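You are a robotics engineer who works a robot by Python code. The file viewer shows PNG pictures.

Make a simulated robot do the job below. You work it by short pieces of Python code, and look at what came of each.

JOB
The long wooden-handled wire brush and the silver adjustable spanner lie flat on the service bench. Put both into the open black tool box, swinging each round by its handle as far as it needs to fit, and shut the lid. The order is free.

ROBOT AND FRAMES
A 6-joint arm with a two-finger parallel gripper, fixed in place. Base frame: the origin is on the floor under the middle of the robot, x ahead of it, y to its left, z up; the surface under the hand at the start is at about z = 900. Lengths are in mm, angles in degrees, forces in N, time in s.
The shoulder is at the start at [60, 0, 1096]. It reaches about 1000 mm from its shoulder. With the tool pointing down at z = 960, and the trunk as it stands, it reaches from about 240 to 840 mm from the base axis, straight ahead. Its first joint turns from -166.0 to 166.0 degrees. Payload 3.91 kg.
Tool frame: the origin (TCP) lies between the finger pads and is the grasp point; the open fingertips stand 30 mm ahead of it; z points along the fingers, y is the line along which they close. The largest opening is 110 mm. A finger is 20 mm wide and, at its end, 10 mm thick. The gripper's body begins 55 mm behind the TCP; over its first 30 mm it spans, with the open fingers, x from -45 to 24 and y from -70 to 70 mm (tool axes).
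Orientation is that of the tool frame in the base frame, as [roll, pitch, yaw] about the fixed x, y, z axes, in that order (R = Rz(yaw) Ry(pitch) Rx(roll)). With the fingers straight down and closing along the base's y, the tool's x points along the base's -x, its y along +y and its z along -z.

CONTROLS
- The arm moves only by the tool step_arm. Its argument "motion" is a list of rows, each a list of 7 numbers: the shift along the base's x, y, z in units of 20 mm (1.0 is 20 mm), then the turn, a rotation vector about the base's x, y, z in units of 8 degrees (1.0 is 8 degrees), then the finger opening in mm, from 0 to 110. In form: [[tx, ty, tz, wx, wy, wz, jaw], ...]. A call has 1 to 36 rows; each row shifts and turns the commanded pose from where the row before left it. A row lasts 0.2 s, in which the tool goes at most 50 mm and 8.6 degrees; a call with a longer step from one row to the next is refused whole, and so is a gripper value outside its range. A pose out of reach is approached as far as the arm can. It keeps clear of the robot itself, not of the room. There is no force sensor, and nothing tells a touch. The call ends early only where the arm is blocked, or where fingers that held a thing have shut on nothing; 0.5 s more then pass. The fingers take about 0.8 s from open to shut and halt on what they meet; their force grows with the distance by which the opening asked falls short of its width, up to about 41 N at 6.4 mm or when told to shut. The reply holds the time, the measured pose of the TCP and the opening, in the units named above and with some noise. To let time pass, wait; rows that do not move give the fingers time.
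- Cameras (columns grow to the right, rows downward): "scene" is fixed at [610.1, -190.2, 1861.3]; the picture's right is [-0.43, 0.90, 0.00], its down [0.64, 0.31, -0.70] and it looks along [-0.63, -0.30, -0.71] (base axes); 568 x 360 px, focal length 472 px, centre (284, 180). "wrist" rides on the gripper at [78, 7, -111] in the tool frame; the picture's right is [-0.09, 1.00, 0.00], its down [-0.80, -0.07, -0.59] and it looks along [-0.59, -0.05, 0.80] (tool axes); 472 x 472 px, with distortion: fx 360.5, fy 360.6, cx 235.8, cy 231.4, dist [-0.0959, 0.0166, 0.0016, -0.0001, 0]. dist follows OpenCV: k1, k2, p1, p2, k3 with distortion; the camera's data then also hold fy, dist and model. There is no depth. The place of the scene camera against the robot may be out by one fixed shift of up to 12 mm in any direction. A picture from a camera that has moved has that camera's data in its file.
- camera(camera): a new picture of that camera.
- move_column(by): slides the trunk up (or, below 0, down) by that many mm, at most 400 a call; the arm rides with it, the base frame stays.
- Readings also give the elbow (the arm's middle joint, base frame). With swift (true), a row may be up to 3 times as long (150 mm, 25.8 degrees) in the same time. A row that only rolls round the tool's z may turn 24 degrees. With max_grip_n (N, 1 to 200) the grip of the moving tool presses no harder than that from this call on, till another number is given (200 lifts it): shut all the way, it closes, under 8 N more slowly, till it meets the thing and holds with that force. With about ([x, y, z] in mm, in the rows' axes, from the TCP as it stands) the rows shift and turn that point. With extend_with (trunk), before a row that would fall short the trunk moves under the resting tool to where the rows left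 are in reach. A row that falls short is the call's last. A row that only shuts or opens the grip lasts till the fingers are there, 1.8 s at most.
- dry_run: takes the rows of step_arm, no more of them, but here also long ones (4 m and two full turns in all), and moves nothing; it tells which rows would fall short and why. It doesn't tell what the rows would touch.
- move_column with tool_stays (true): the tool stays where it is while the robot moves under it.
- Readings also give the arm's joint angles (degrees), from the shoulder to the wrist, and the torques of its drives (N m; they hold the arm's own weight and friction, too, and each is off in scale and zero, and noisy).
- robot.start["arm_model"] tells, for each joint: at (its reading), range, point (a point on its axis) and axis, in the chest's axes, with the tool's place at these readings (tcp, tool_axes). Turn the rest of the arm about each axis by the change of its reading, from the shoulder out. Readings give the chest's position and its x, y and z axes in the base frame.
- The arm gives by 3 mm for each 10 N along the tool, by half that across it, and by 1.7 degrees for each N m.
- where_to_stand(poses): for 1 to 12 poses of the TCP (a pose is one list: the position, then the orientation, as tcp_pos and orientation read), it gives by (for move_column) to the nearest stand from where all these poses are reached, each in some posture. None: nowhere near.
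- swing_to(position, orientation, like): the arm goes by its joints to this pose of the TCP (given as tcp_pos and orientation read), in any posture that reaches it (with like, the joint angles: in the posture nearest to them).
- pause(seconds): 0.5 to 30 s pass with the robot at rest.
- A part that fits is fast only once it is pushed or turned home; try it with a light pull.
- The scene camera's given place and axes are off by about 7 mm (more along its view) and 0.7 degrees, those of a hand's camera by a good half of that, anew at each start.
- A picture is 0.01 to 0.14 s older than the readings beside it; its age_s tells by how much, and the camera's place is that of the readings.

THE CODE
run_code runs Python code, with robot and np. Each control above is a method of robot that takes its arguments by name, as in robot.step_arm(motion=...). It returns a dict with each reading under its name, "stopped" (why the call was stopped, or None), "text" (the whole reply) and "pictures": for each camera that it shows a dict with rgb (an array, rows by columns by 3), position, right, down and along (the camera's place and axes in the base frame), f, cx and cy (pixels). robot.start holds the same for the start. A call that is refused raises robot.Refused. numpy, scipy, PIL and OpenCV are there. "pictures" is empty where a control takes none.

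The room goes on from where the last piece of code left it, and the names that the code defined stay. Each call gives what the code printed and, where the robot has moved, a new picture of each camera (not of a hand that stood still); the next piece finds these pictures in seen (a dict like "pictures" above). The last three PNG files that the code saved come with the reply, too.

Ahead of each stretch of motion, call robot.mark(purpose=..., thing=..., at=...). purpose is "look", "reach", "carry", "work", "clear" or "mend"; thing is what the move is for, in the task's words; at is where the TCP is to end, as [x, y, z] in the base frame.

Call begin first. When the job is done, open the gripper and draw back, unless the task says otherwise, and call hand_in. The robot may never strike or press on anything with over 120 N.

Request:
begin()

```text
The code runs in /workdir/runs/start0.
time_s: 0.0
tcp_pos: [-56.5, -414.2, 1418.2]
orientation: [-179.9, 0.2, 179.9]
finger_gap: 110.1
joint angles: [96.9, 16.6, 0.0, 49.1, 0.1, 114.2, -96.8]
joint torques: [0.98, -13.08, 0.11, -7.07, -0.77, 0.16, 0.15]
elbow: [50.5, -73.0, 1520.9]
trunk travel left (down, up): [-511.0, 29.0]
chest position: [-0.9, -0.5, 1096.4]
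chest axes: [[1.0, 0.0, 0.0008], [0.0, 1.0, 0.0012], [-0.0008, -0.0012, 1.0]]
at 0 s; pictures: scene, wrist
```

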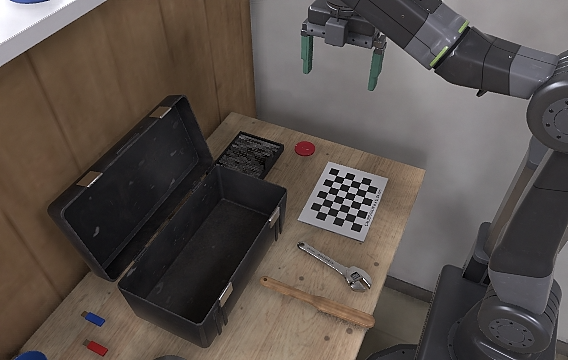

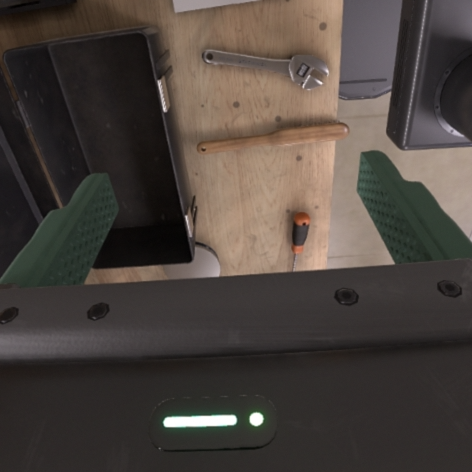

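```python
from PIL import Image
import cv2
S=robot.start
print(S.keys())
for k,v in S.items():
    if k!='pictures': print(k,v)
for n,p in S['pictures'].items():
    print(n,{k:(v if k!='rgb' else v.shape) for k,v in p.items()})
def save(p,name,s=3,crop=None):
    im=p['rgb'] if isinstance(p,dict) else p
    if crop: im=im[crop[1]:crop[3],crop[0]:crop[2]]
    Image.fromarray(cv2.resize(im,None,fx=s,fy=s,interpolation=cv2.INTER_CUBIC)).save(name)
save(S['pictures']['scene'],'s0.png',3)
save(S['pictures']['wrist'],'w0.png',3)
```

```text
dict_keys(['stopped', 'text', 'time_s', 'tcp_pos', 'orientation', 'finger_gap', 'joint angles', 'joint torques', 'elbow', 'trunk travel left (down, up)', 'chest position', 'chest axes', 'pictures', 'arm_model'])
stopped None
text time_s: 0.0
tcp_pos: [-56.5, -414.2, 1418.2]
orientation: [-179.9, 0.2, 179.9]
finger_gap: 110.1
joint angles: [96.9, 16.6, 0.0, 49.1, 0.1, 114.2, -96.8]
joint torques: [0.98, -13.08, 0.11, -7.07, -0.77, 0.16, 0.15]
elbow: [50.5, -73.0, 1520.9]
trunk travel left (down, up): [-511.0, 29.0]
chest position: [-0.9, -0.5, 1096.4]
chest axes: [[1.0, 0.0, 0.0008], [0.0, 1.0, 0.0012], [-0.0008, -0.0012, 1.0]]
time_s 0.0
tcp_pos [-56.5, -414.2, 1418.2]
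orientation [-179.9, 0.2, 179.9]
finger_gap 110.1
joint angles [96.9, 16.6, 0.0, 49.1, 0.1, 114.2, -96.8]
joint torques [0.98, -13.08, 0.11, -7.07, -0.77, 0.16, 0.15]
elbow [50.5, -73.0, 1520.9]
trunk travel left (down, up) [-511.0, 29.0]
chest position [-0.9, -0.5, 1096.4]
chest axes [[1.0, 0.0, 0.0008], [0.0, 1.0, 0.0012], [-0.0008, -0.0012, 1.0]]
arm_model {'at': [96.92, 16.56, 0.0, 49.07, 0.14, 114.24, -96.81], 'range': [[-164.0, 164.0], [-84.0, 118.0], [0.0, 0.0], [2.0, 152.0], [-164.0, 164.0], [-115.0, 115.0], [-172.0, 172.0]], 'point': [[60.7, 1.1, -179.9], [60.8, 1.3, 0.1], [56.5, -35.0, 123.8], [52.2, -72.2, 426.6], [37.0, -196.9, 428.7], [-54.4, -410.3, 530.0], [-54.3, -410.6, 460.0]], 'axis': [[-0.0008, -0.0012, -1.0], [0.9927, -0.1205, -0.0006], [0.0, 0.0, 0.0], [0.9927, -0.1205, -0.0006], [-0.1095, -0.9037, 0.4139], [0.9928, -0.1195, 0.0016], [0.0011, -0.0039, -1.0]], 'slides': [False, False, False, False, False, False, False], 'tcp': [-54.2, -411.1, 325.0], 'tool_axes': [[-1.0, 0.001, -0.0011], [0.001, 1.0, -0.0039], [0.0011, -0.0039, -1.0]]}
scene {'position': array([ 610.1, -190.2, 1861.3]), 'right': array([-0.4324,  0.9017,  0.    ]), 'down': array([ 0.6433,  0.3085, -0.7007]), 'along': array([-0.6318, -0.303 , -0.7135]), 'f': 471.7, 'cx': 284.0, 'cy': 180.0, 'age_s': 0.081, 'rgb': (360, 568, 3)}
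wrist {'position': array([-136.3, -407.1, 1530.4]), 'right': array([ 0.0878,  0.9961, -0.003 ]), 'down': array([ 0.8004, -0.0688,  0.5955]), 'along': array([ 0.593 , -0.0547, -0.8034]), 'f': 360.5, 'cx': 235.8, 'cy': 231.4, 'fy': 360.6, 'dist': array([-0.0959,  0.0166,  0.0016, -0.0001,  0.    ]), 'model': 'radial', 'age_s': 0.07, 'rgb': (472, 472, 3)}
at 0 s; pictures: s0.png, w0.png
```

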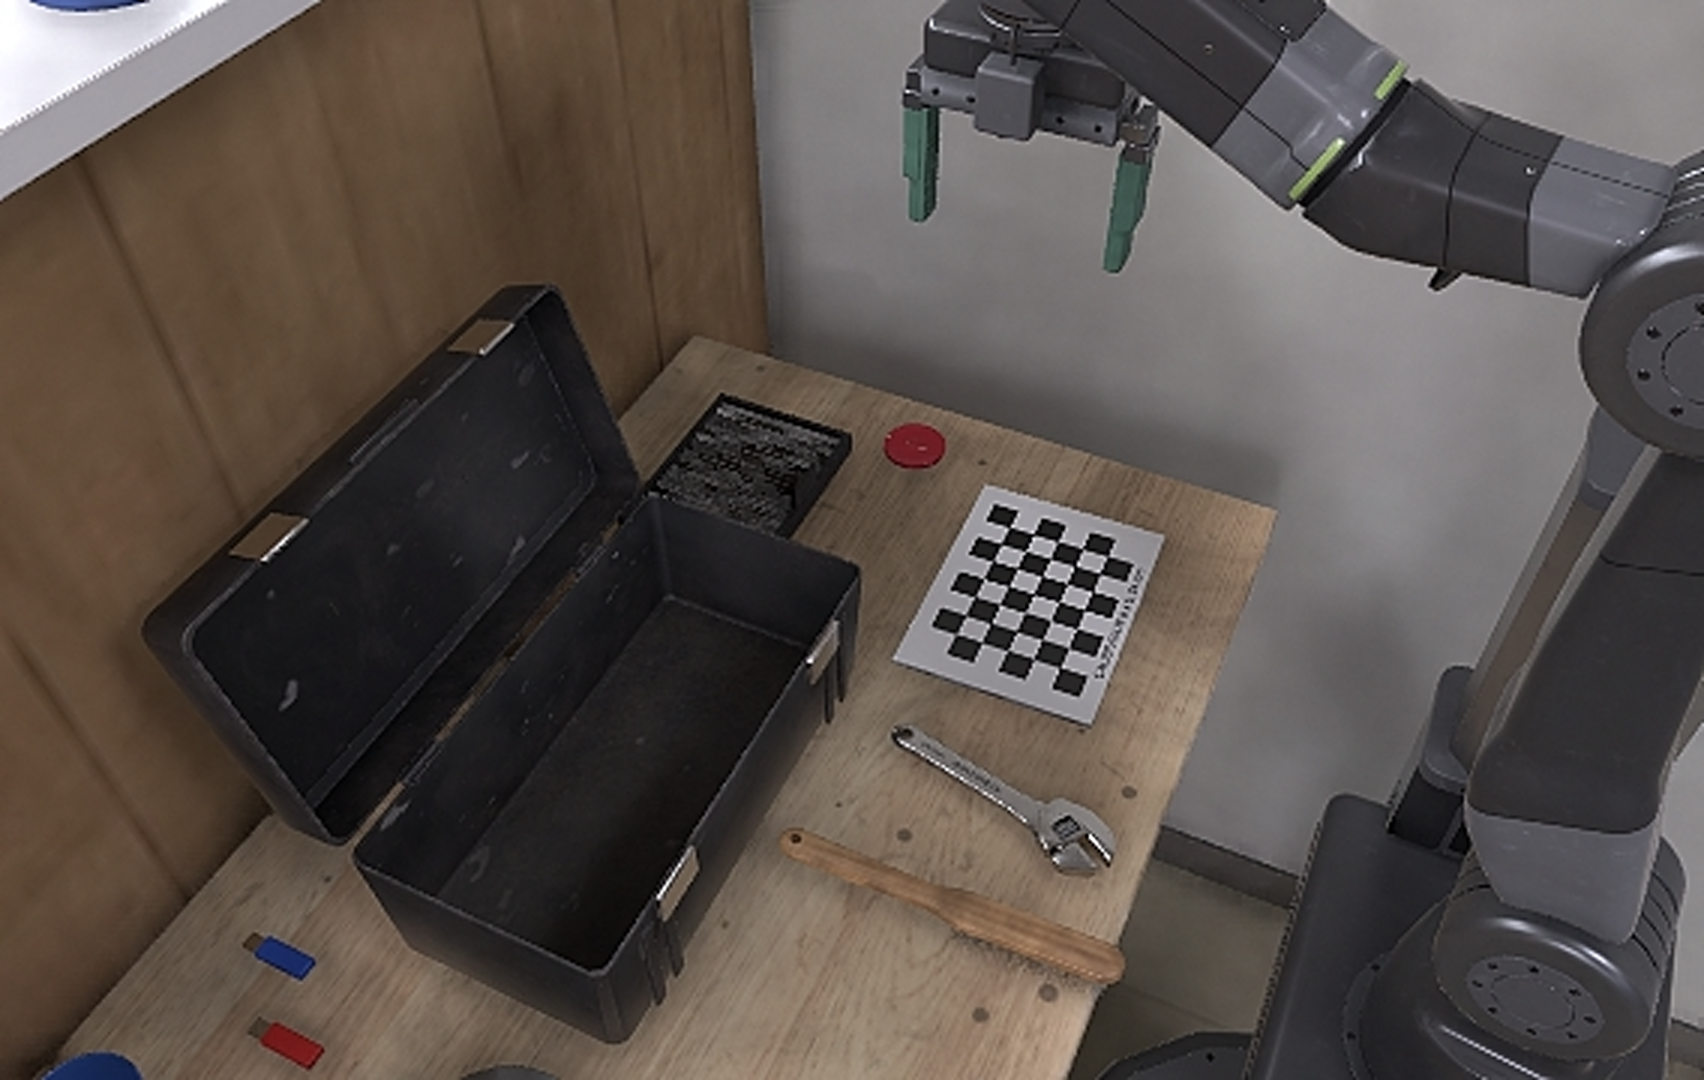

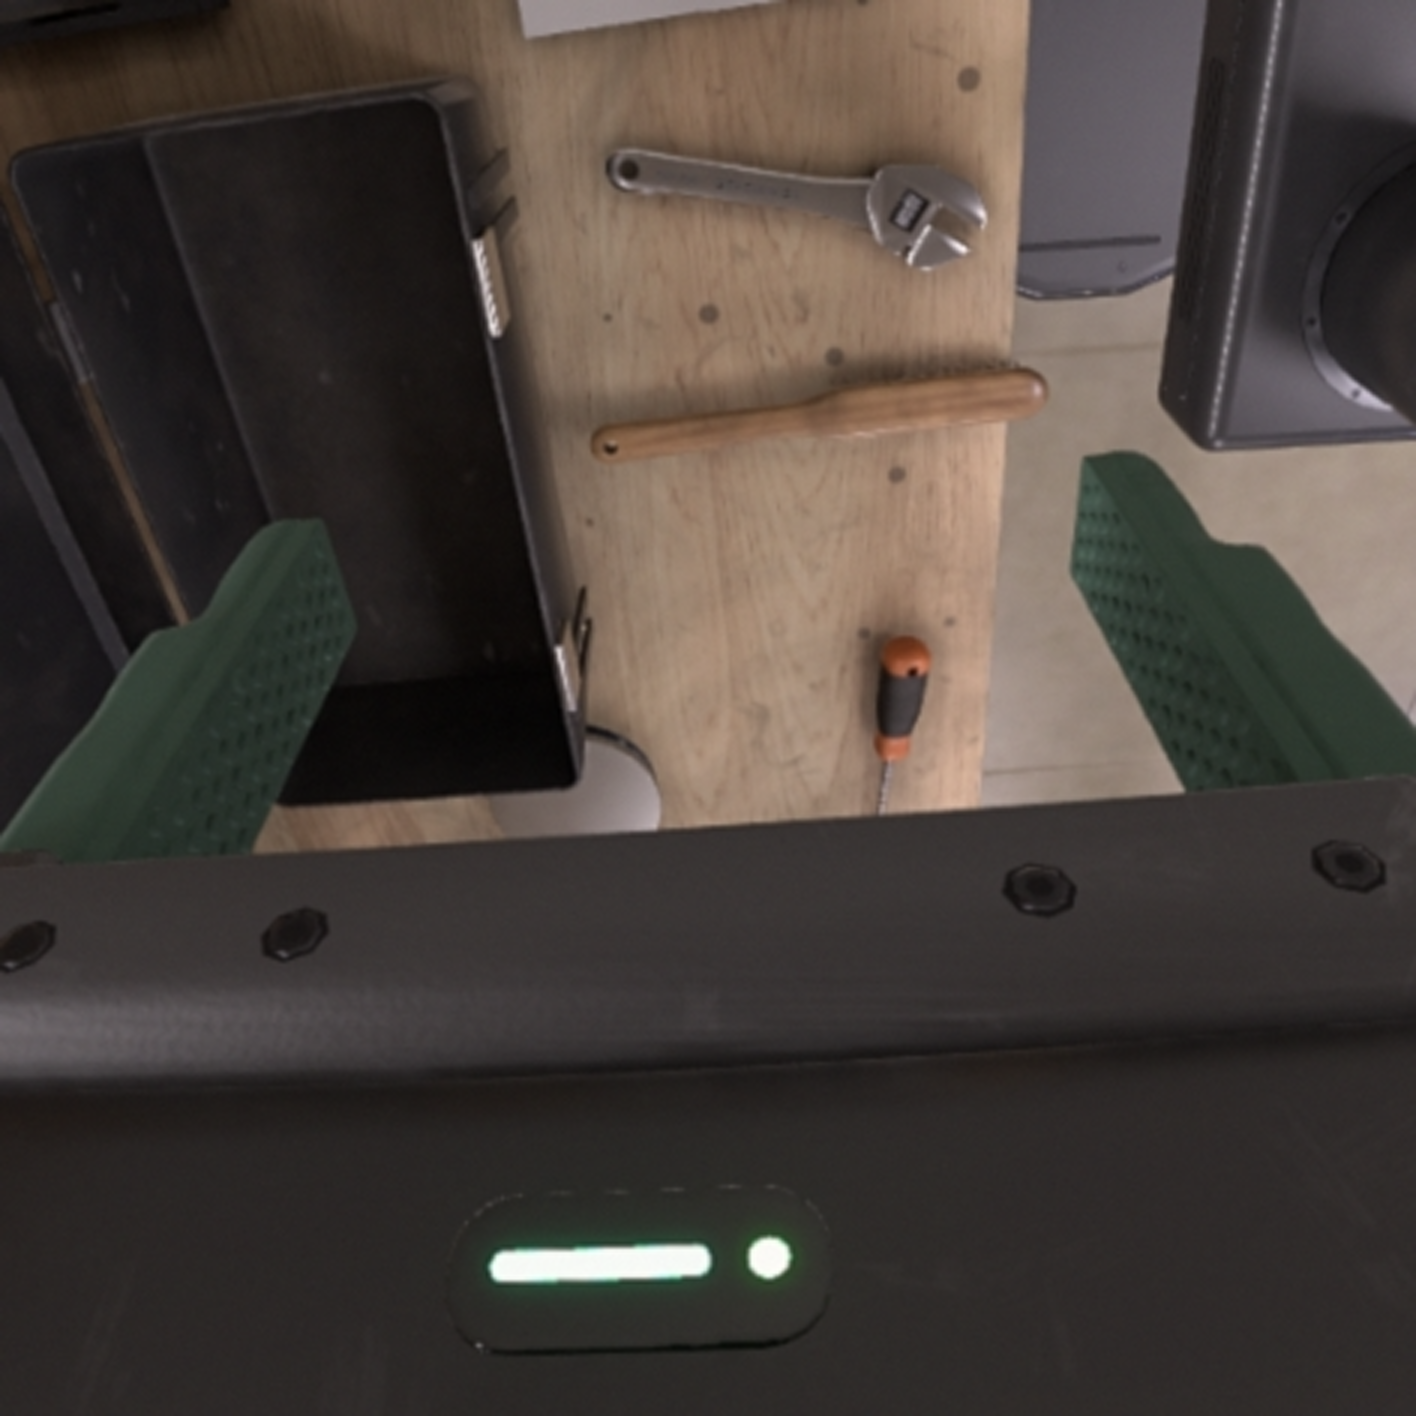

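```python
from scipy.spatial.transform import Rotation as Rot
def grab(cam,n=8):
    ps=[robot.camera(camera=cam)['pictures'][cam] for _ in range(n)]
    p=dict(ps[0]); p['rgbf']=np.mean([q['rgb'].astype(float) for q in ps],0); p['rgb']=p['rgbf'].clip(0,255).astype(np.uint8)
    for k in ['position','right','down','along']:
        p[k]=np.mean([q[k] for q in ps],0)
    return p
def Kof(p): return np.array([[p['f'],0,p['cx']],[0,p.get('fy',p['f']),p['cy']],[0,0,1.]])
def Rof(p):
    M=np.array([p['right'],p['down'],p['along']]).T
    U,_,V=np.linalg.svd(M); return U@V
def ray(p,uv):
    d=p.get('dist',np.zeros(5))
    x=cv2.undistortPoints(np.array([[uv]],float),Kof(p),np.array(d,float))[0,0]
    v=Rof(p)@np.array([x[0],x[1],1]); return np.array(p['position'],float),v/np.linalg.norm(v)
def proj(p,X):
    X=np.atleast_2d(np.array(X,float)); Xc=(X-p['position'])@Rof(p)
    return cv2.projectPoints(Xc,np.zeros(3),np.zeros(3),Kof(p),np.array(p.get('dist',np.zeros(5)),float))[0][:,0]
def onz(p,uv,z):
    o,d=ray(p,uv); return o+d*(z-o[2])/d[2]
def tri(*obs):
    A=np.zeros((3,3));b=np.zeros(3);rs=[ray(p,uv) for p,uv in obs]
    for o,d in rs:
        M=np.eye(3)-np.outer(d,d);A+=M;b+=M@o
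    X=np.linalg.solve(A,b)
    return X,[float(np.round(np.linalg.norm(np.cross(X-o,d)),1)) for o,d in rs]
np.set_printoptions(precision=1,suppress=True)
s0=grab('scene',12); w0=grab('wrist',12)
def u3(x,y,s=3,o=(0,0)): return ((x+.5)/s-.5+o[0],(y+.5)/s-.5+o[1])
pairs={'sp hole':((903,737),(627,171)),'br hole':((795,839),(610,447)),'knot1':((904,835),(708,314)),'knot2':((1128,792),(968,79)),'knot3':((1048,992),(896,474)),'knot4':((838,804),(607,317)),'board':((893,659),(527,36)),'brush end':((1122,965),(1045,392)),'box fr':((857,568),(432,97)),'box fl':((605,974),(574,783)),'box br':((650,495),(15,160)),'worm':((1068,828),(908,210))}
for k,(a,b) in pairs.items(): print(k,*tri((s0,u3(*a)),(w0,u3(*b))), onz(s0,u3(*a),900), onz(w0,u3(*b),900))
def gam(p,g=0.55):
    im=p['rgbf'] if 'rgbf' in p else p['rgb'].astype(float)
    return (255*(im/255)**g).astype(np.uint8)
save(gam(s0),'s0.png',5,(30,80,310,360))
save(gam(w0),'w0.png',5,(0,0,240,300))
save(s0,'s1.png',9,(250,230,390,345))
print(robot.camera(camera='scene')['text'])
```

```text
sp hole [ -33.6 -457.3  925.6] [3.4, 3.4] [ -51.7 -461.1  900. ] [ -28.4 -462.9  900. ]
br hole [ 107.1 -483.   955.9] [3.5, 3.5] [  75.8 -497.2  900. ] [ 131.8 -494.2  900. ]
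knot1 [  47.3 -421.1  918.9] [4.5, 4.5] [  35.2 -421.2  900. ] [  54.2 -426.   900. ]
knot2 [ -64.1 -277.6  919.2] [5.7, 5.7] [ -80.4 -274.   900. ] [ -60.  -279.1  900. ]
knot3 [ 139.5 -295.6  942.1] [27.3, 27.3] [ 111.  -272.7  900. ] [ 165.3 -316.2  900. ]
knot4 [  43.9 -478.7  919.7] [3.7, 3.7] [  31.7 -481.   900. ] [  50.6 -484.8  900. ]
board [-102.1 -497.7  929.8] [3.5, 3.5] [-125.1 -503.8  900. ] [ -99.6 -505.8  900. ]
brush end [  96.7 -234.   947.9] [5.5, 5.5] [  67.5 -231.   900. ] [ 117.4 -225.5  900. ]
box fr [ -90.  -524.5 1041.6] [2.0, 2.0] [-210.9 -579.8  900. ] [ -76.2 -561.   900. ]
box fl [ 289.  -523.5 1032. ] [5.3, 5.3] [ 238. -570.  900.] [ 404.3 -561.1  900. ]
box br [ -88.9 -713.2 1043.6] [0.6, 0.6] [-212.  -805.9  900. ] [ -75.  -802.5  900. ]
worm [  -4.  -308.8  931.3] [6.6, 6.6] [ -27.  -306.4  900. ] [   4.9 -310.4  900. ]
taken
at 0 s; pictures: s0.png, w0.png, s1.png
```

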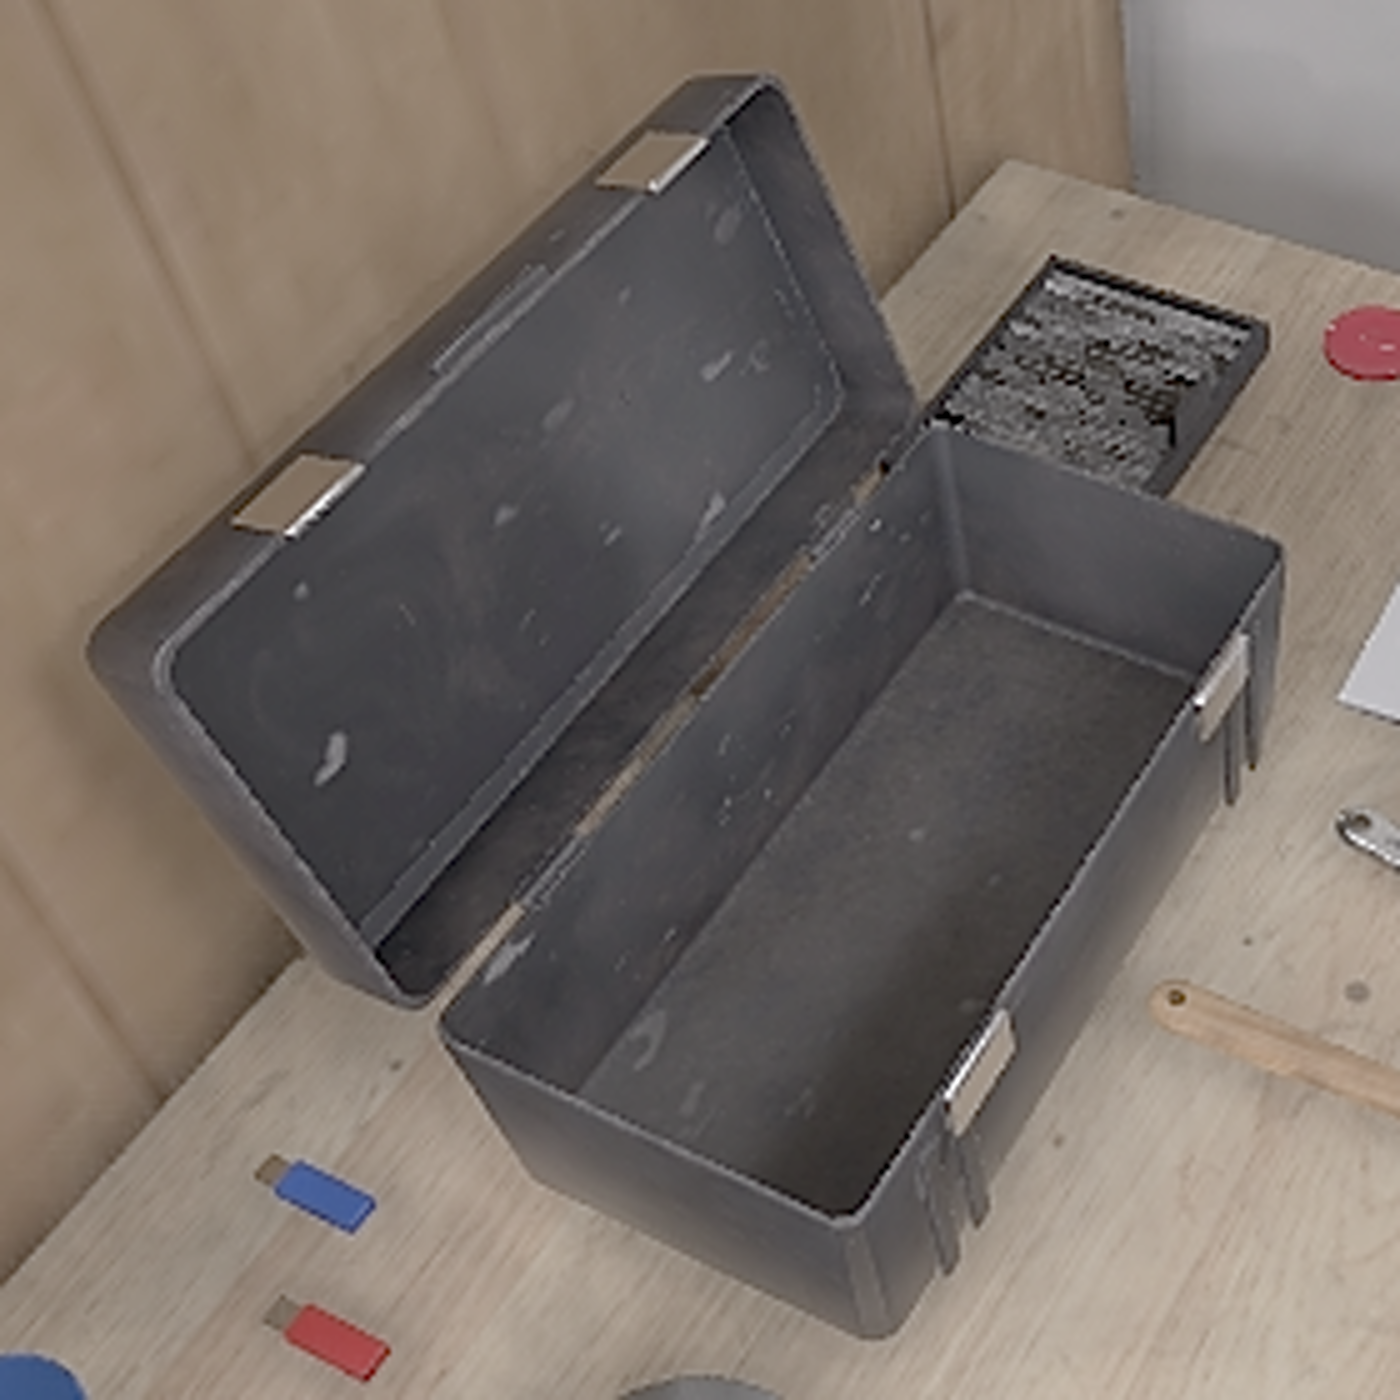

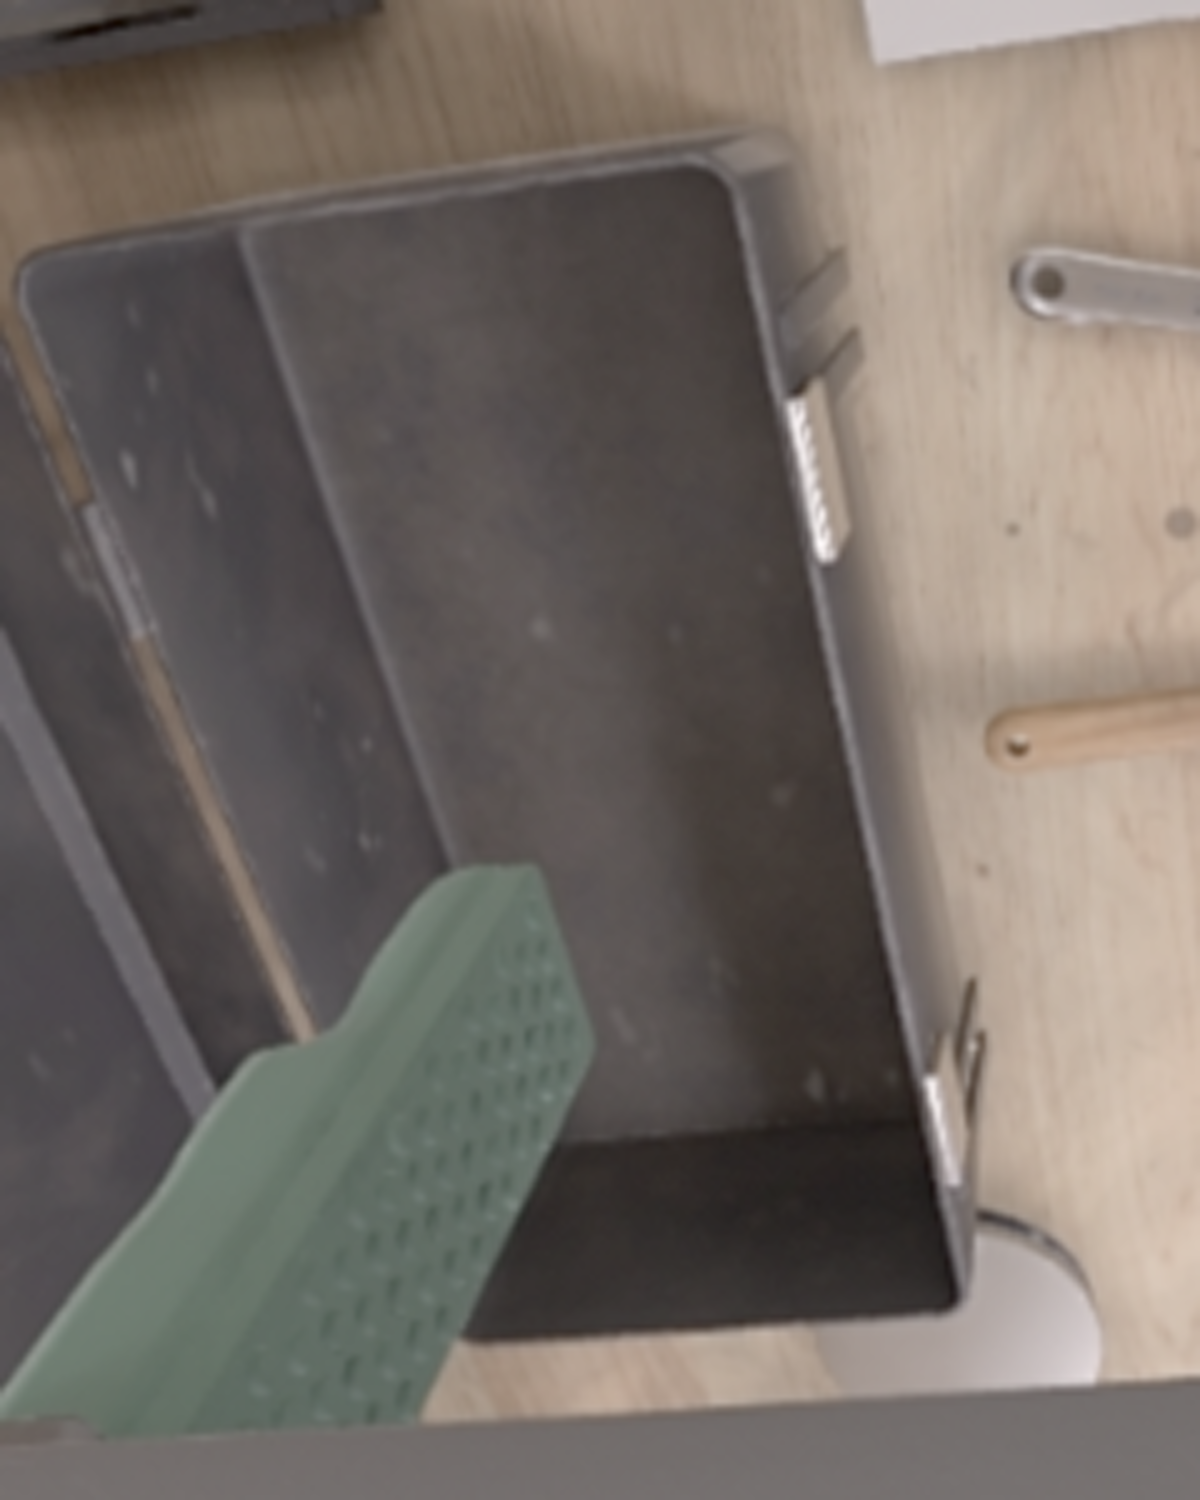

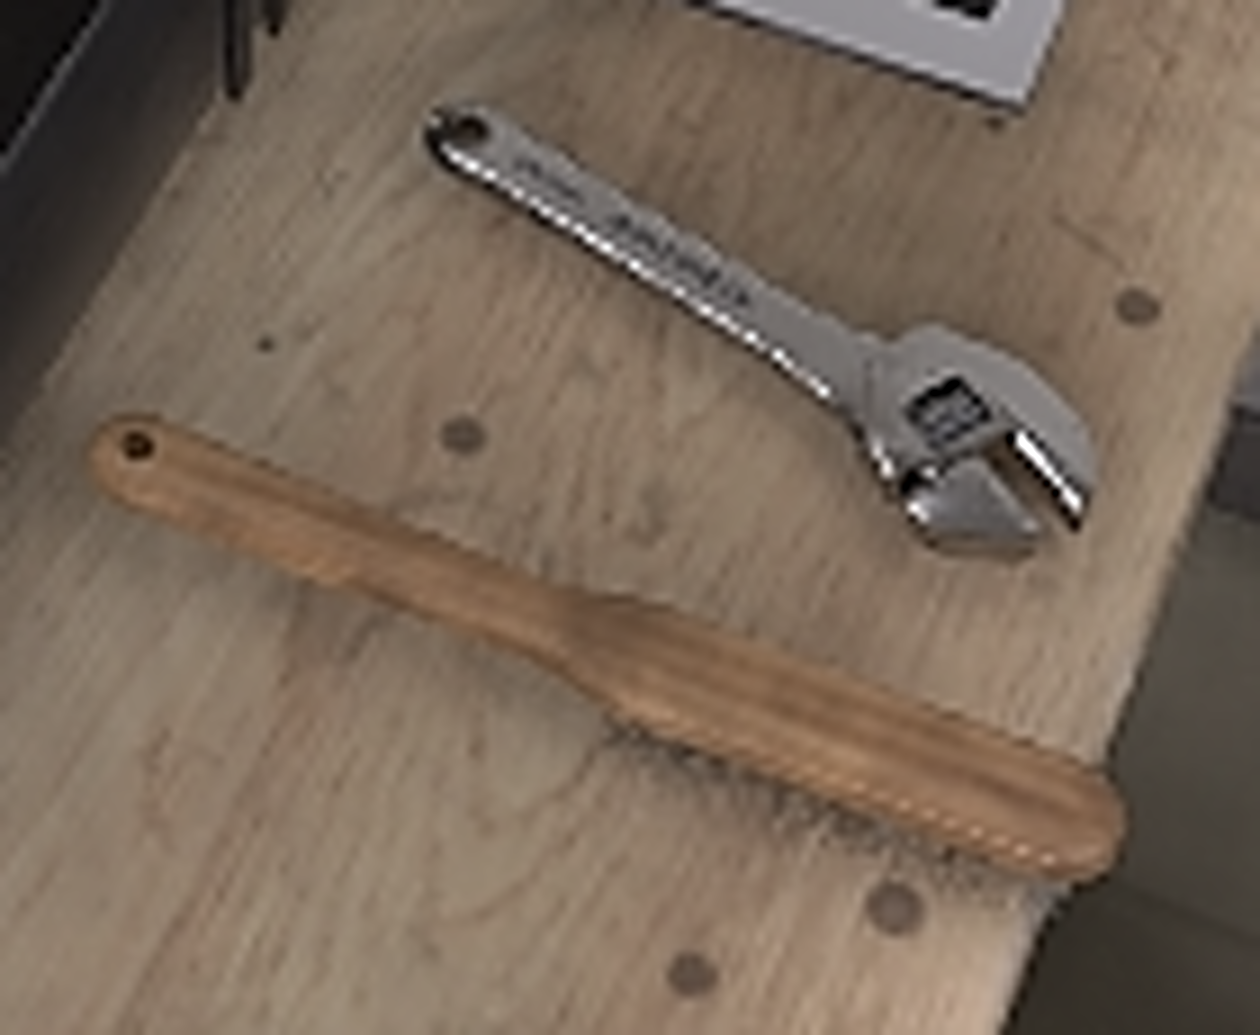

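```python
def Rrpy(o): return Rot.from_euler('xyz',o,degrees=True).as_matrix()
P0=np.array(S['tcp_pos']);R0=Rrpy(S['orientation'])
tips=np.array([[sx*10,sy*y,30] for sx in(-1,1) for sy in(-1,1) for y in(55,65)])
def over(p,name,pts=(),s=3,crop=None,g=0.7,lines=()):
    im=gam(p,g); o=(0,0)
    if crop: im=im[crop[1]:crop[3],crop[0]:crop[2]]; o=crop[:2]
    im=cv2.resize(im,None,fx=s,fy=s,interpolation=cv2.INTER_CUBIC)
    f=lambda u:(int(round((u[0]-o[0]+.5)*s-.5)),int(round((u[1]-o[1]+.5)*s-.5)))
    if len(pts):
        for u in proj(p,pts): cv2.circle(im,f(u),3,(255,0,0),-1)
    for L in lines:
        L=np.array(L,float)
        for a,b in zip(L[:-1],L[1:]):
            X=np.linspace(a,b,20); Xc=(X-p['position'])@Rof(p)
            ok=(Xc[:,2]>20)&(np.linalg.norm(Xc[:,:2],axis=1)<1.2*Xc[:,2])
            us=proj(p,X)
            for i in range(19):
                if ok[i] and ok[i+1]: cv2.line(im,f(us[i]),f(us[i+1]),(0,255,255),1)
    Image.fromarray(im).save(name)
over(s0,'a.png',P0+tips@R0.T,10,(285,0,405,105))
over(w0,'b.png',P0+tips@R0.T,4,(40,110,440,290))
save(s0,'c.png',10,(290,155,400,250))
```

```text
at 0 s; pictures: a.png, b.png, c.png
```

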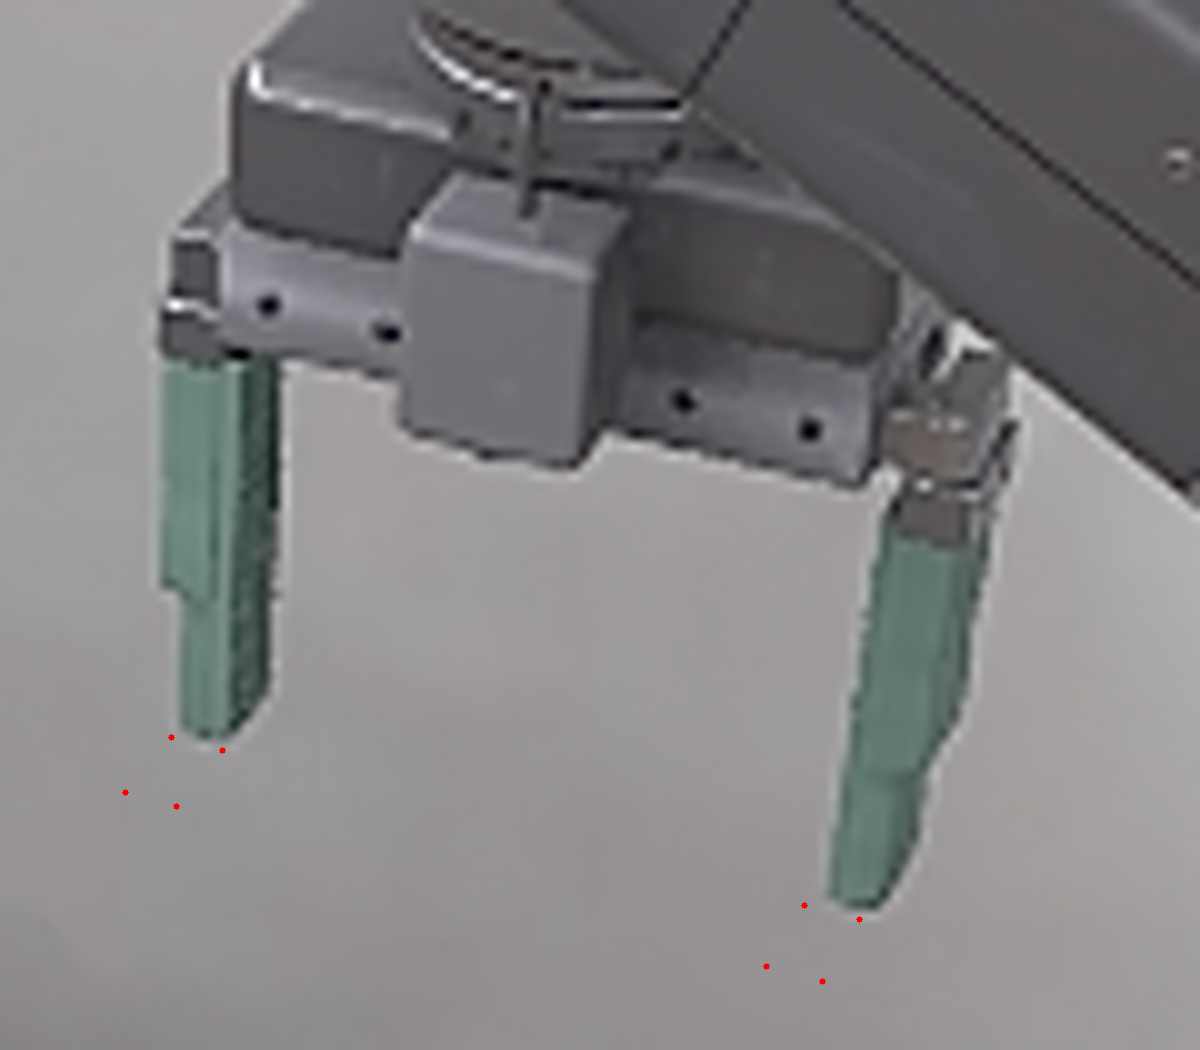

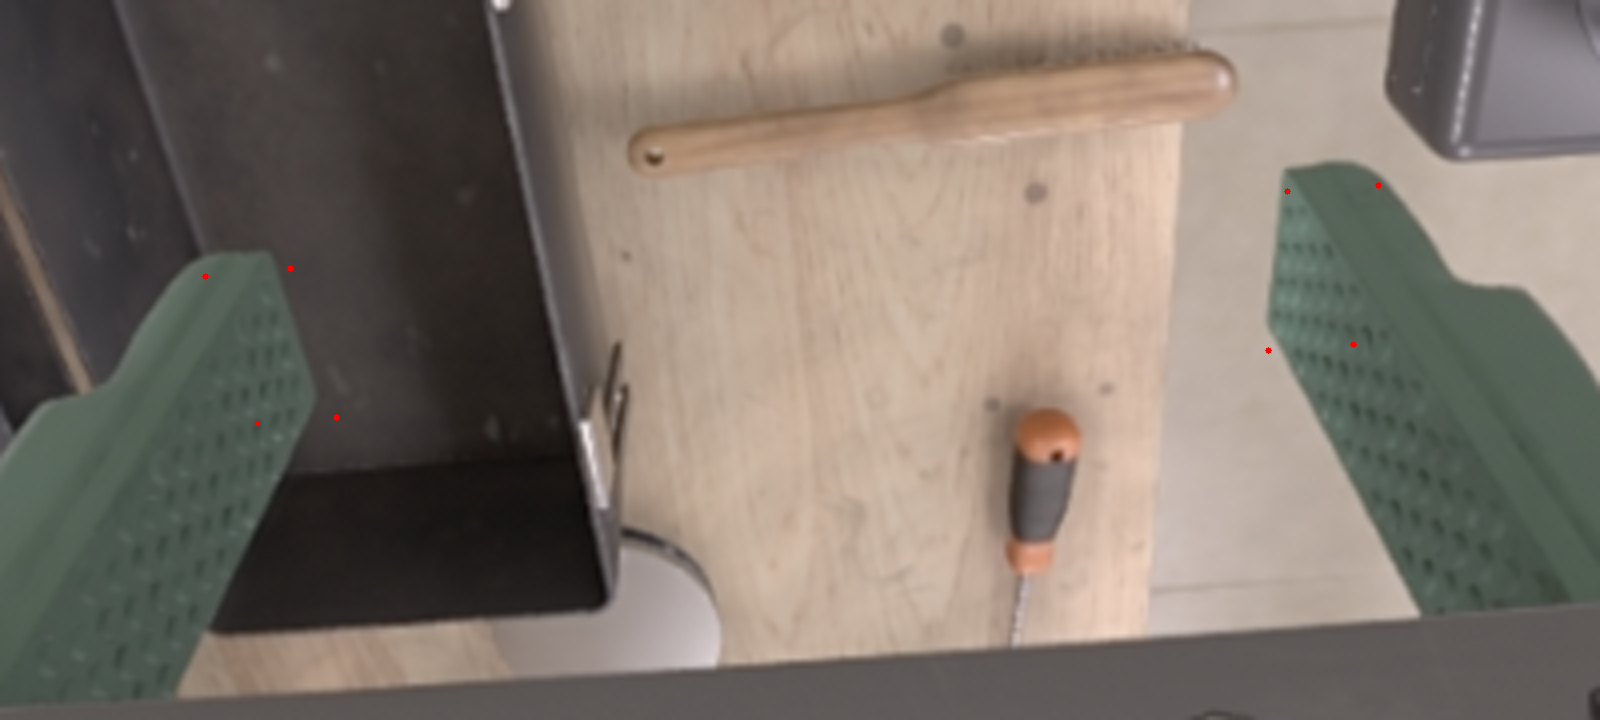

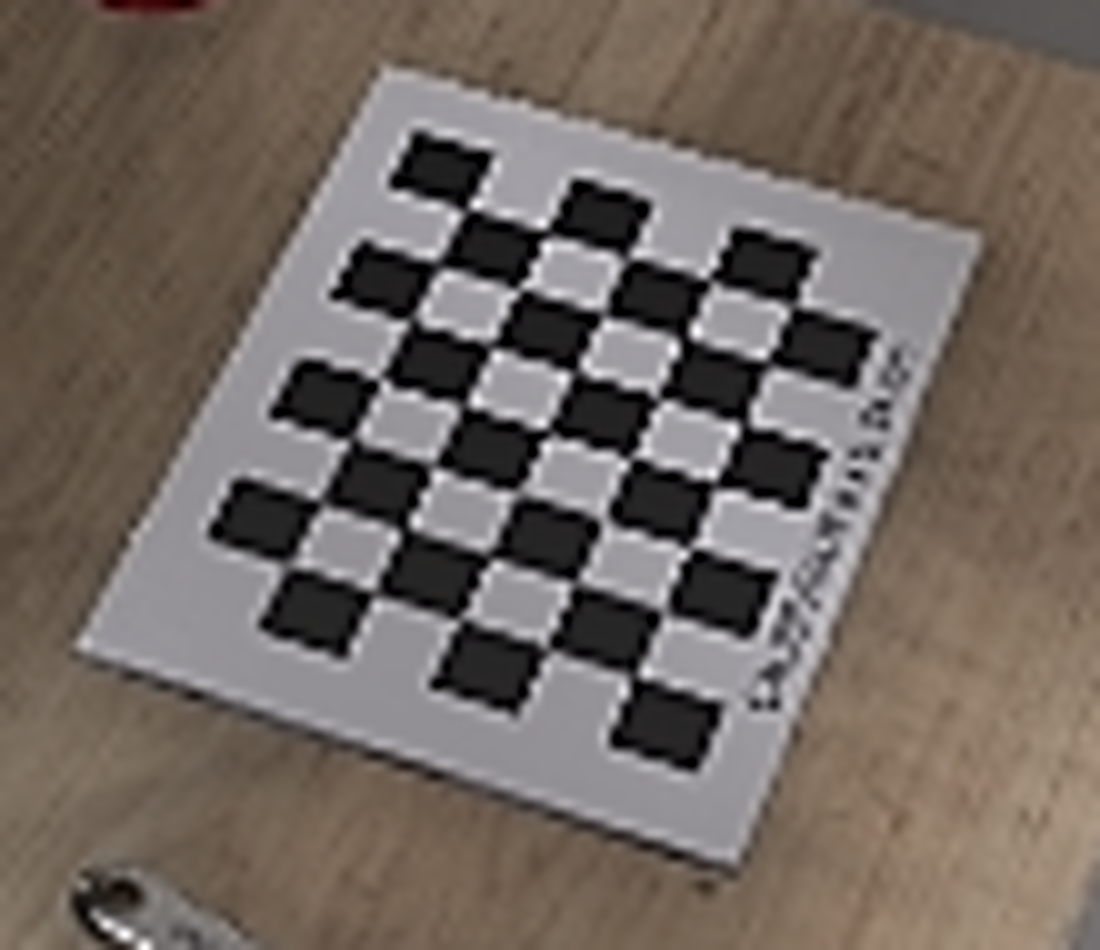

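```python
from scipy.optimize import least_squares
g=cv2.cvtColor(cv2.resize(s0['rgb'][155:250,290:400],None,fx=6,fy=6,interpolation=cv2.INTER_CUBIC),cv2.COLOR_RGB2GRAY)
ok,c=cv2.findChessboardCornersSB(g,(7,5),flags=cv2.CALIB_CB_ACCURACY)
print(ok)
cb=(c[:,0]+.5)/6-.5+[290,155]
X=np.array([onz(s0,u,920) for u in cb]).reshape(5,7,3)
print(np.linalg.norm(X[:,-1]-X[:,0],axis=1)/6,np.linalg.norm(X[-1]-X[0],axis=1)/4, X[0,0],X[0,-1],X[-1,0])
def ortho(p,z,xr,yr,res=1.0,g=0.7):
    # picture: right=+y, down=+x
    xs=np.arange(xr[0],xr[1],res);ys=np.arange(yr[0],yr[1],res)
    XX,YY=np.meshgrid(xs,ys,indexing='ij')
    P=np.c_[XX.ravel(),YY.ravel(),np.full(XX.size,z)]
    Xc=(P-p['position'])@Rof(p); x=Xc[:,0]/Xc[:,2];y=Xc[:,1]/Xc[:,2]
    k1,k2,p1,p2,k3=p.get('dist',np.zeros(5)); r2=x*x+y*y; f=1+k1*r2+k2*r2*r2
    xd=x*f+2*p1*x*y+p2*(r2+2*x*x);yd=y*f+p1*(r2+2*y*y)+2*p2*x*y
    u=(xd*p['f']+p['cx']).reshape(XX.shape).astype(np.float32);v=(yd*p.get('fy',p['f'])+p['cy']).reshape(XX.shape).astype(np.float32)
    u[(Xc[:,2]<1).reshape(XX.shape)]=-10
    return cv2.remap(gam(p,g),u,v,cv2.INTER_CUBIC)
a=ortho(s0,912,(-130,300),(-560,-200),.4,1);b=ortho(w0,912,(-130,300),(-560,-200),.4,1)
Image.fromarray(np.hstack([a,b])).save('a.png')
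```

```text
True
[24.1 24.  23.9 24.  24. ] [23.9 23.8 23.8 23.8 23.8 23.8 23.7] [-307.4 -369.5  920. ] [-162.8 -364.2  920. ] [-303.3 -465.   920. ]
at 0 s; pictures: a.png
```

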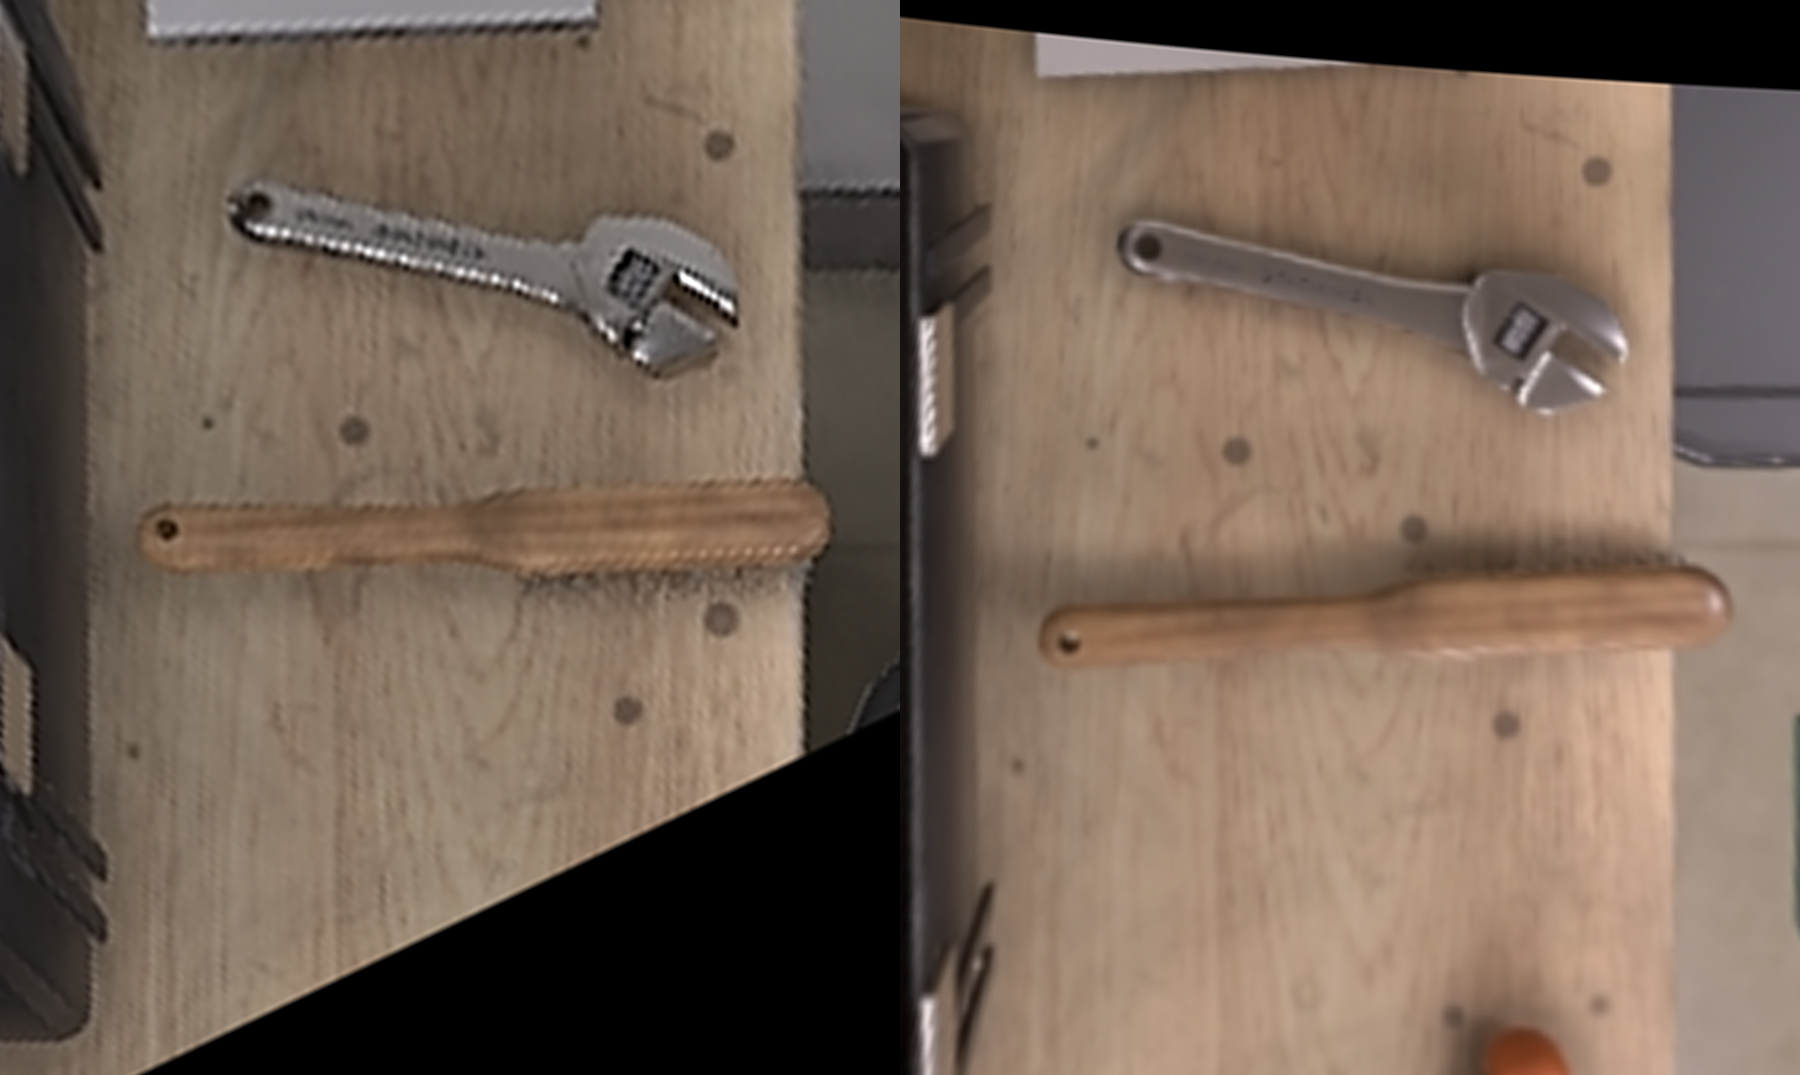

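```python
def fromo(p,x,y,off=0): return proj(p,[-130+.4*y,-560+.4*(x-off),912])[0]
kn={'k1':((354,431),(1237,451)),'k2':((719,146),(1597,171)),'k3':((627,711),(1505,724)),'k4':((208,423),(1092,443)),'k5':((133,751),(1018,766))}
views={'s0':s0,'w0':w0}
OBS={k:{'s0':fromo(s0,*a),'w0':fromo(w0,*b,900)} for k,(a,b) in kn.items()}
TABLE=set(kn)
OBS['brhole']={'s0':fromo(s0,167,529),'w0':fromo(w0,1069,642,900)}
OBS['board']={'s0':fromo(s0,149,37),'w0':fromo(w0,1038,76,900)}
su=lambda x,y:np.array(u3(x,y,5,(30,80))); wu=lambda x,y:np.array(u3(x,y,5))
OBS['floorspot']={'s0':su(917,833),'w0':wu(541,628)}
OBS['wallspot']={'s0':su(875,524),'w0':wu(128,466)}
OBS['latchA']={'s0':su(1198,703),'w0':wu(826,560)}
OBS['latchB']={'s0':su(948,1100),'w0':wu(950,1184)}
# fingertips: (view, base point, uv, sigma)
T=lambda v:P0+R0@np.array(v,float)
FIX=[('s0',T([-10,-55,30]),u3(231,741,10,(285,0)),.7),('s0',T([10,-55,30]),u3(274,690,10,(285,0)),.7),('s0',T([-10,55,30]),u3(829,900,10,(285,0)),.7),
('w0',T([10,-55,30]),u3(271,251,4,(40,110)),1.5),('w0',T([-10,-55,30]),u3(317,392,4,(40,110)),1.5),('w0',T([10,55,30]),u3(1284,169,4,(40,110)),1.5),('w0',T([-10,55,30]),u3(1268,322,4,(40,110)),1.5)]
def corr(p,c):
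    q=dict(p);R=Rof(p);q['position']=np.array(p['position'])+R@c[:3];R2=R@Rot.from_rotvec(np.radians(c[3:])).as_matrix()
    q['right'],q['down'],q['along']=R2.T;return q
def BA():
    global CS,CW,ZT,PT,V
    names=list(OBS); X0=np.array([tri(*[(views[v],u) for v,u in OBS[k].items()])[0] for k in names])
    wv=[v for v in views if v[0]=='w']
    def unpack(x):
        Vv={v:corr(p,x[:6]) if v[0]=='s' else corr(corr(p,x[6:12]),x[13+6*wv.index(v):19+6*wv.index(v)]) for v,p in views.items()}
        return Vv,x[13+6*len(wv):].reshape(-1,3)
    def f(x):
        Vv,X=unpack(x)
        r=[x[:6]/[8,8,10,.5,.5,.5],x[6:12]/[2.5,2.5,3.5,.3,.3,.3],(x[13:13+6*len(wv)].reshape(-1,6)/[.4,.4,.4,.08,.08,.08]).ravel()]
        for k,Xk in zip(names,X):
            for v,u in OBS[k].items(): r.append((proj(Vv[v],Xk)[0]-u)/(.3 if k in TABLE else .7))
            if k in TABLE: r.append([(Xk[2]-x[12])/.2])
        for v,Xk,u,s in FIX: r.append((proj(Vv[v],Xk)[0]-u)/s)
        return np.concatenate(r)
    x0=np.r_[np.zeros(12),915,np.zeros(6*len(wv)),X0.ravel()]
    o=least_squares(f,x0,loss='soft_l1',f_scale=2); sd=np.sqrt(np.diag(np.linalg.inv(o.jac.T@o.jac)))
    CS,CW,ZT=o.x[:6],o.x[6:12],o.x[12]; V,X=unpack(o.x); PT=dict(zip(names,X))
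    with np.printoptions(precision=2): print('cost',o.cost,len(o.fun),'\nCS',CS,sd[:6],'\nCW',CW,sd[6:12],'\nZT',ZT,sd[12])
    for k in names: print(k,PT[k],[np.round(proj(V[v],PT[k])[0]-u,1).tolist() for v,u in OBS[k].items()])
    print([np.round(proj(V[v],Xk)[0]-u,1).tolist() for v,Xk,u,s in FIX])
BA()
for k,(a,b) in pairs.items(): print(k,*tri((V['s0'],u3(*a)),(V['w0'],u3(*b))))
```

```text
cost 4.67706250556139 81 
CS [-7.52  2.6   4.58 -0.5  -0.14  0.08] [3.95 4.5  6.88 0.32 0.26 0.21] 
CW [ 0.85  1.93  2.57 -0.07  0.09  0.02] [0.88 0.89 0.99 0.26 0.23 0.2 ] 
ZT 906.2079515292038 5.981697315247517
k1 [  56.  -423.8  906.2] [[0.0, 0.1], [-0.0, -0.0]]
k2 [ -57.  -278.6  906.2] [[0.0, 0.0], [-0.0, -0.0]]
k3 [ 166.5 -315.4  906.2] [[0.0, -0.1], [0.0, 0.1]]
k4 [  52.8 -482.1  906.2] [[-0.0, -0.0], [0.0, -0.0]]
k5 [ 183.  -512.   906.2] [[0.0, 0.1], [-0.0, -0.1]]
brhole [ 116.3 -486.   945.6] [[-0.0, -0.0], [0.0, -0.0]]
board [ -95.5 -503.2  911.9] [[0.1, 0.0], [-0.0, 0.0]]
floorspot [  69.5 -654.5  911.1] [[0.0, 0.0], [-0.0, 0.0]]
wallspot [ -24.9 -723.7 1009.8] [[0.1, 0.1], [-0.1, 0.0]]
latchA [  20.3 -521.1 1027.7] [[0.2, 0.1], [-0.1, 0.0]]
latchB [ 241.4 -520.4 1028.5] [[-0.5, -0.2], [0.5, -0.2]]
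[[-0.0, 0.2], [0.2, -0.4], [-0.2, 0.2], [0.1, -1.4], [0.7, 1.3], [0.1, -0.8], [-0.7, 1.5]]
sp hole [ -26.1 -461.   910.6] [0.7, 0.7]
br hole [ 116.6 -486.4  944.7] [0.0, 0.0]
knot1 [  56.1 -423.9  906.4] [0.2, 0.2]
knot2 [ -56.9 -279.1  906.7] [0.1, 0.1]
knot3 [ 148.7 -297.4  932.7] [22.4, 22.4]
knot4 [  52.6 -482.4  906.4] [0.1, 0.1]
board [ -96.2 -502.5  911.9] [0.2, 0.2]
brush end [ 105.4 -235.4  939.3] [0.1, 0.1]
box fr [ -84.  -529.9 1025.3] [1.1, 1.1]
box fl [ 299.5 -526.3 1025.4] [2.3, 2.3]
box br [ -83.2 -722.6 1026.4] [1.3, 1.3]
worm [   4.  -310.6  919.5] [1.3, 1.3]
at 0 s; pictures: none, as the robot has not moved
```

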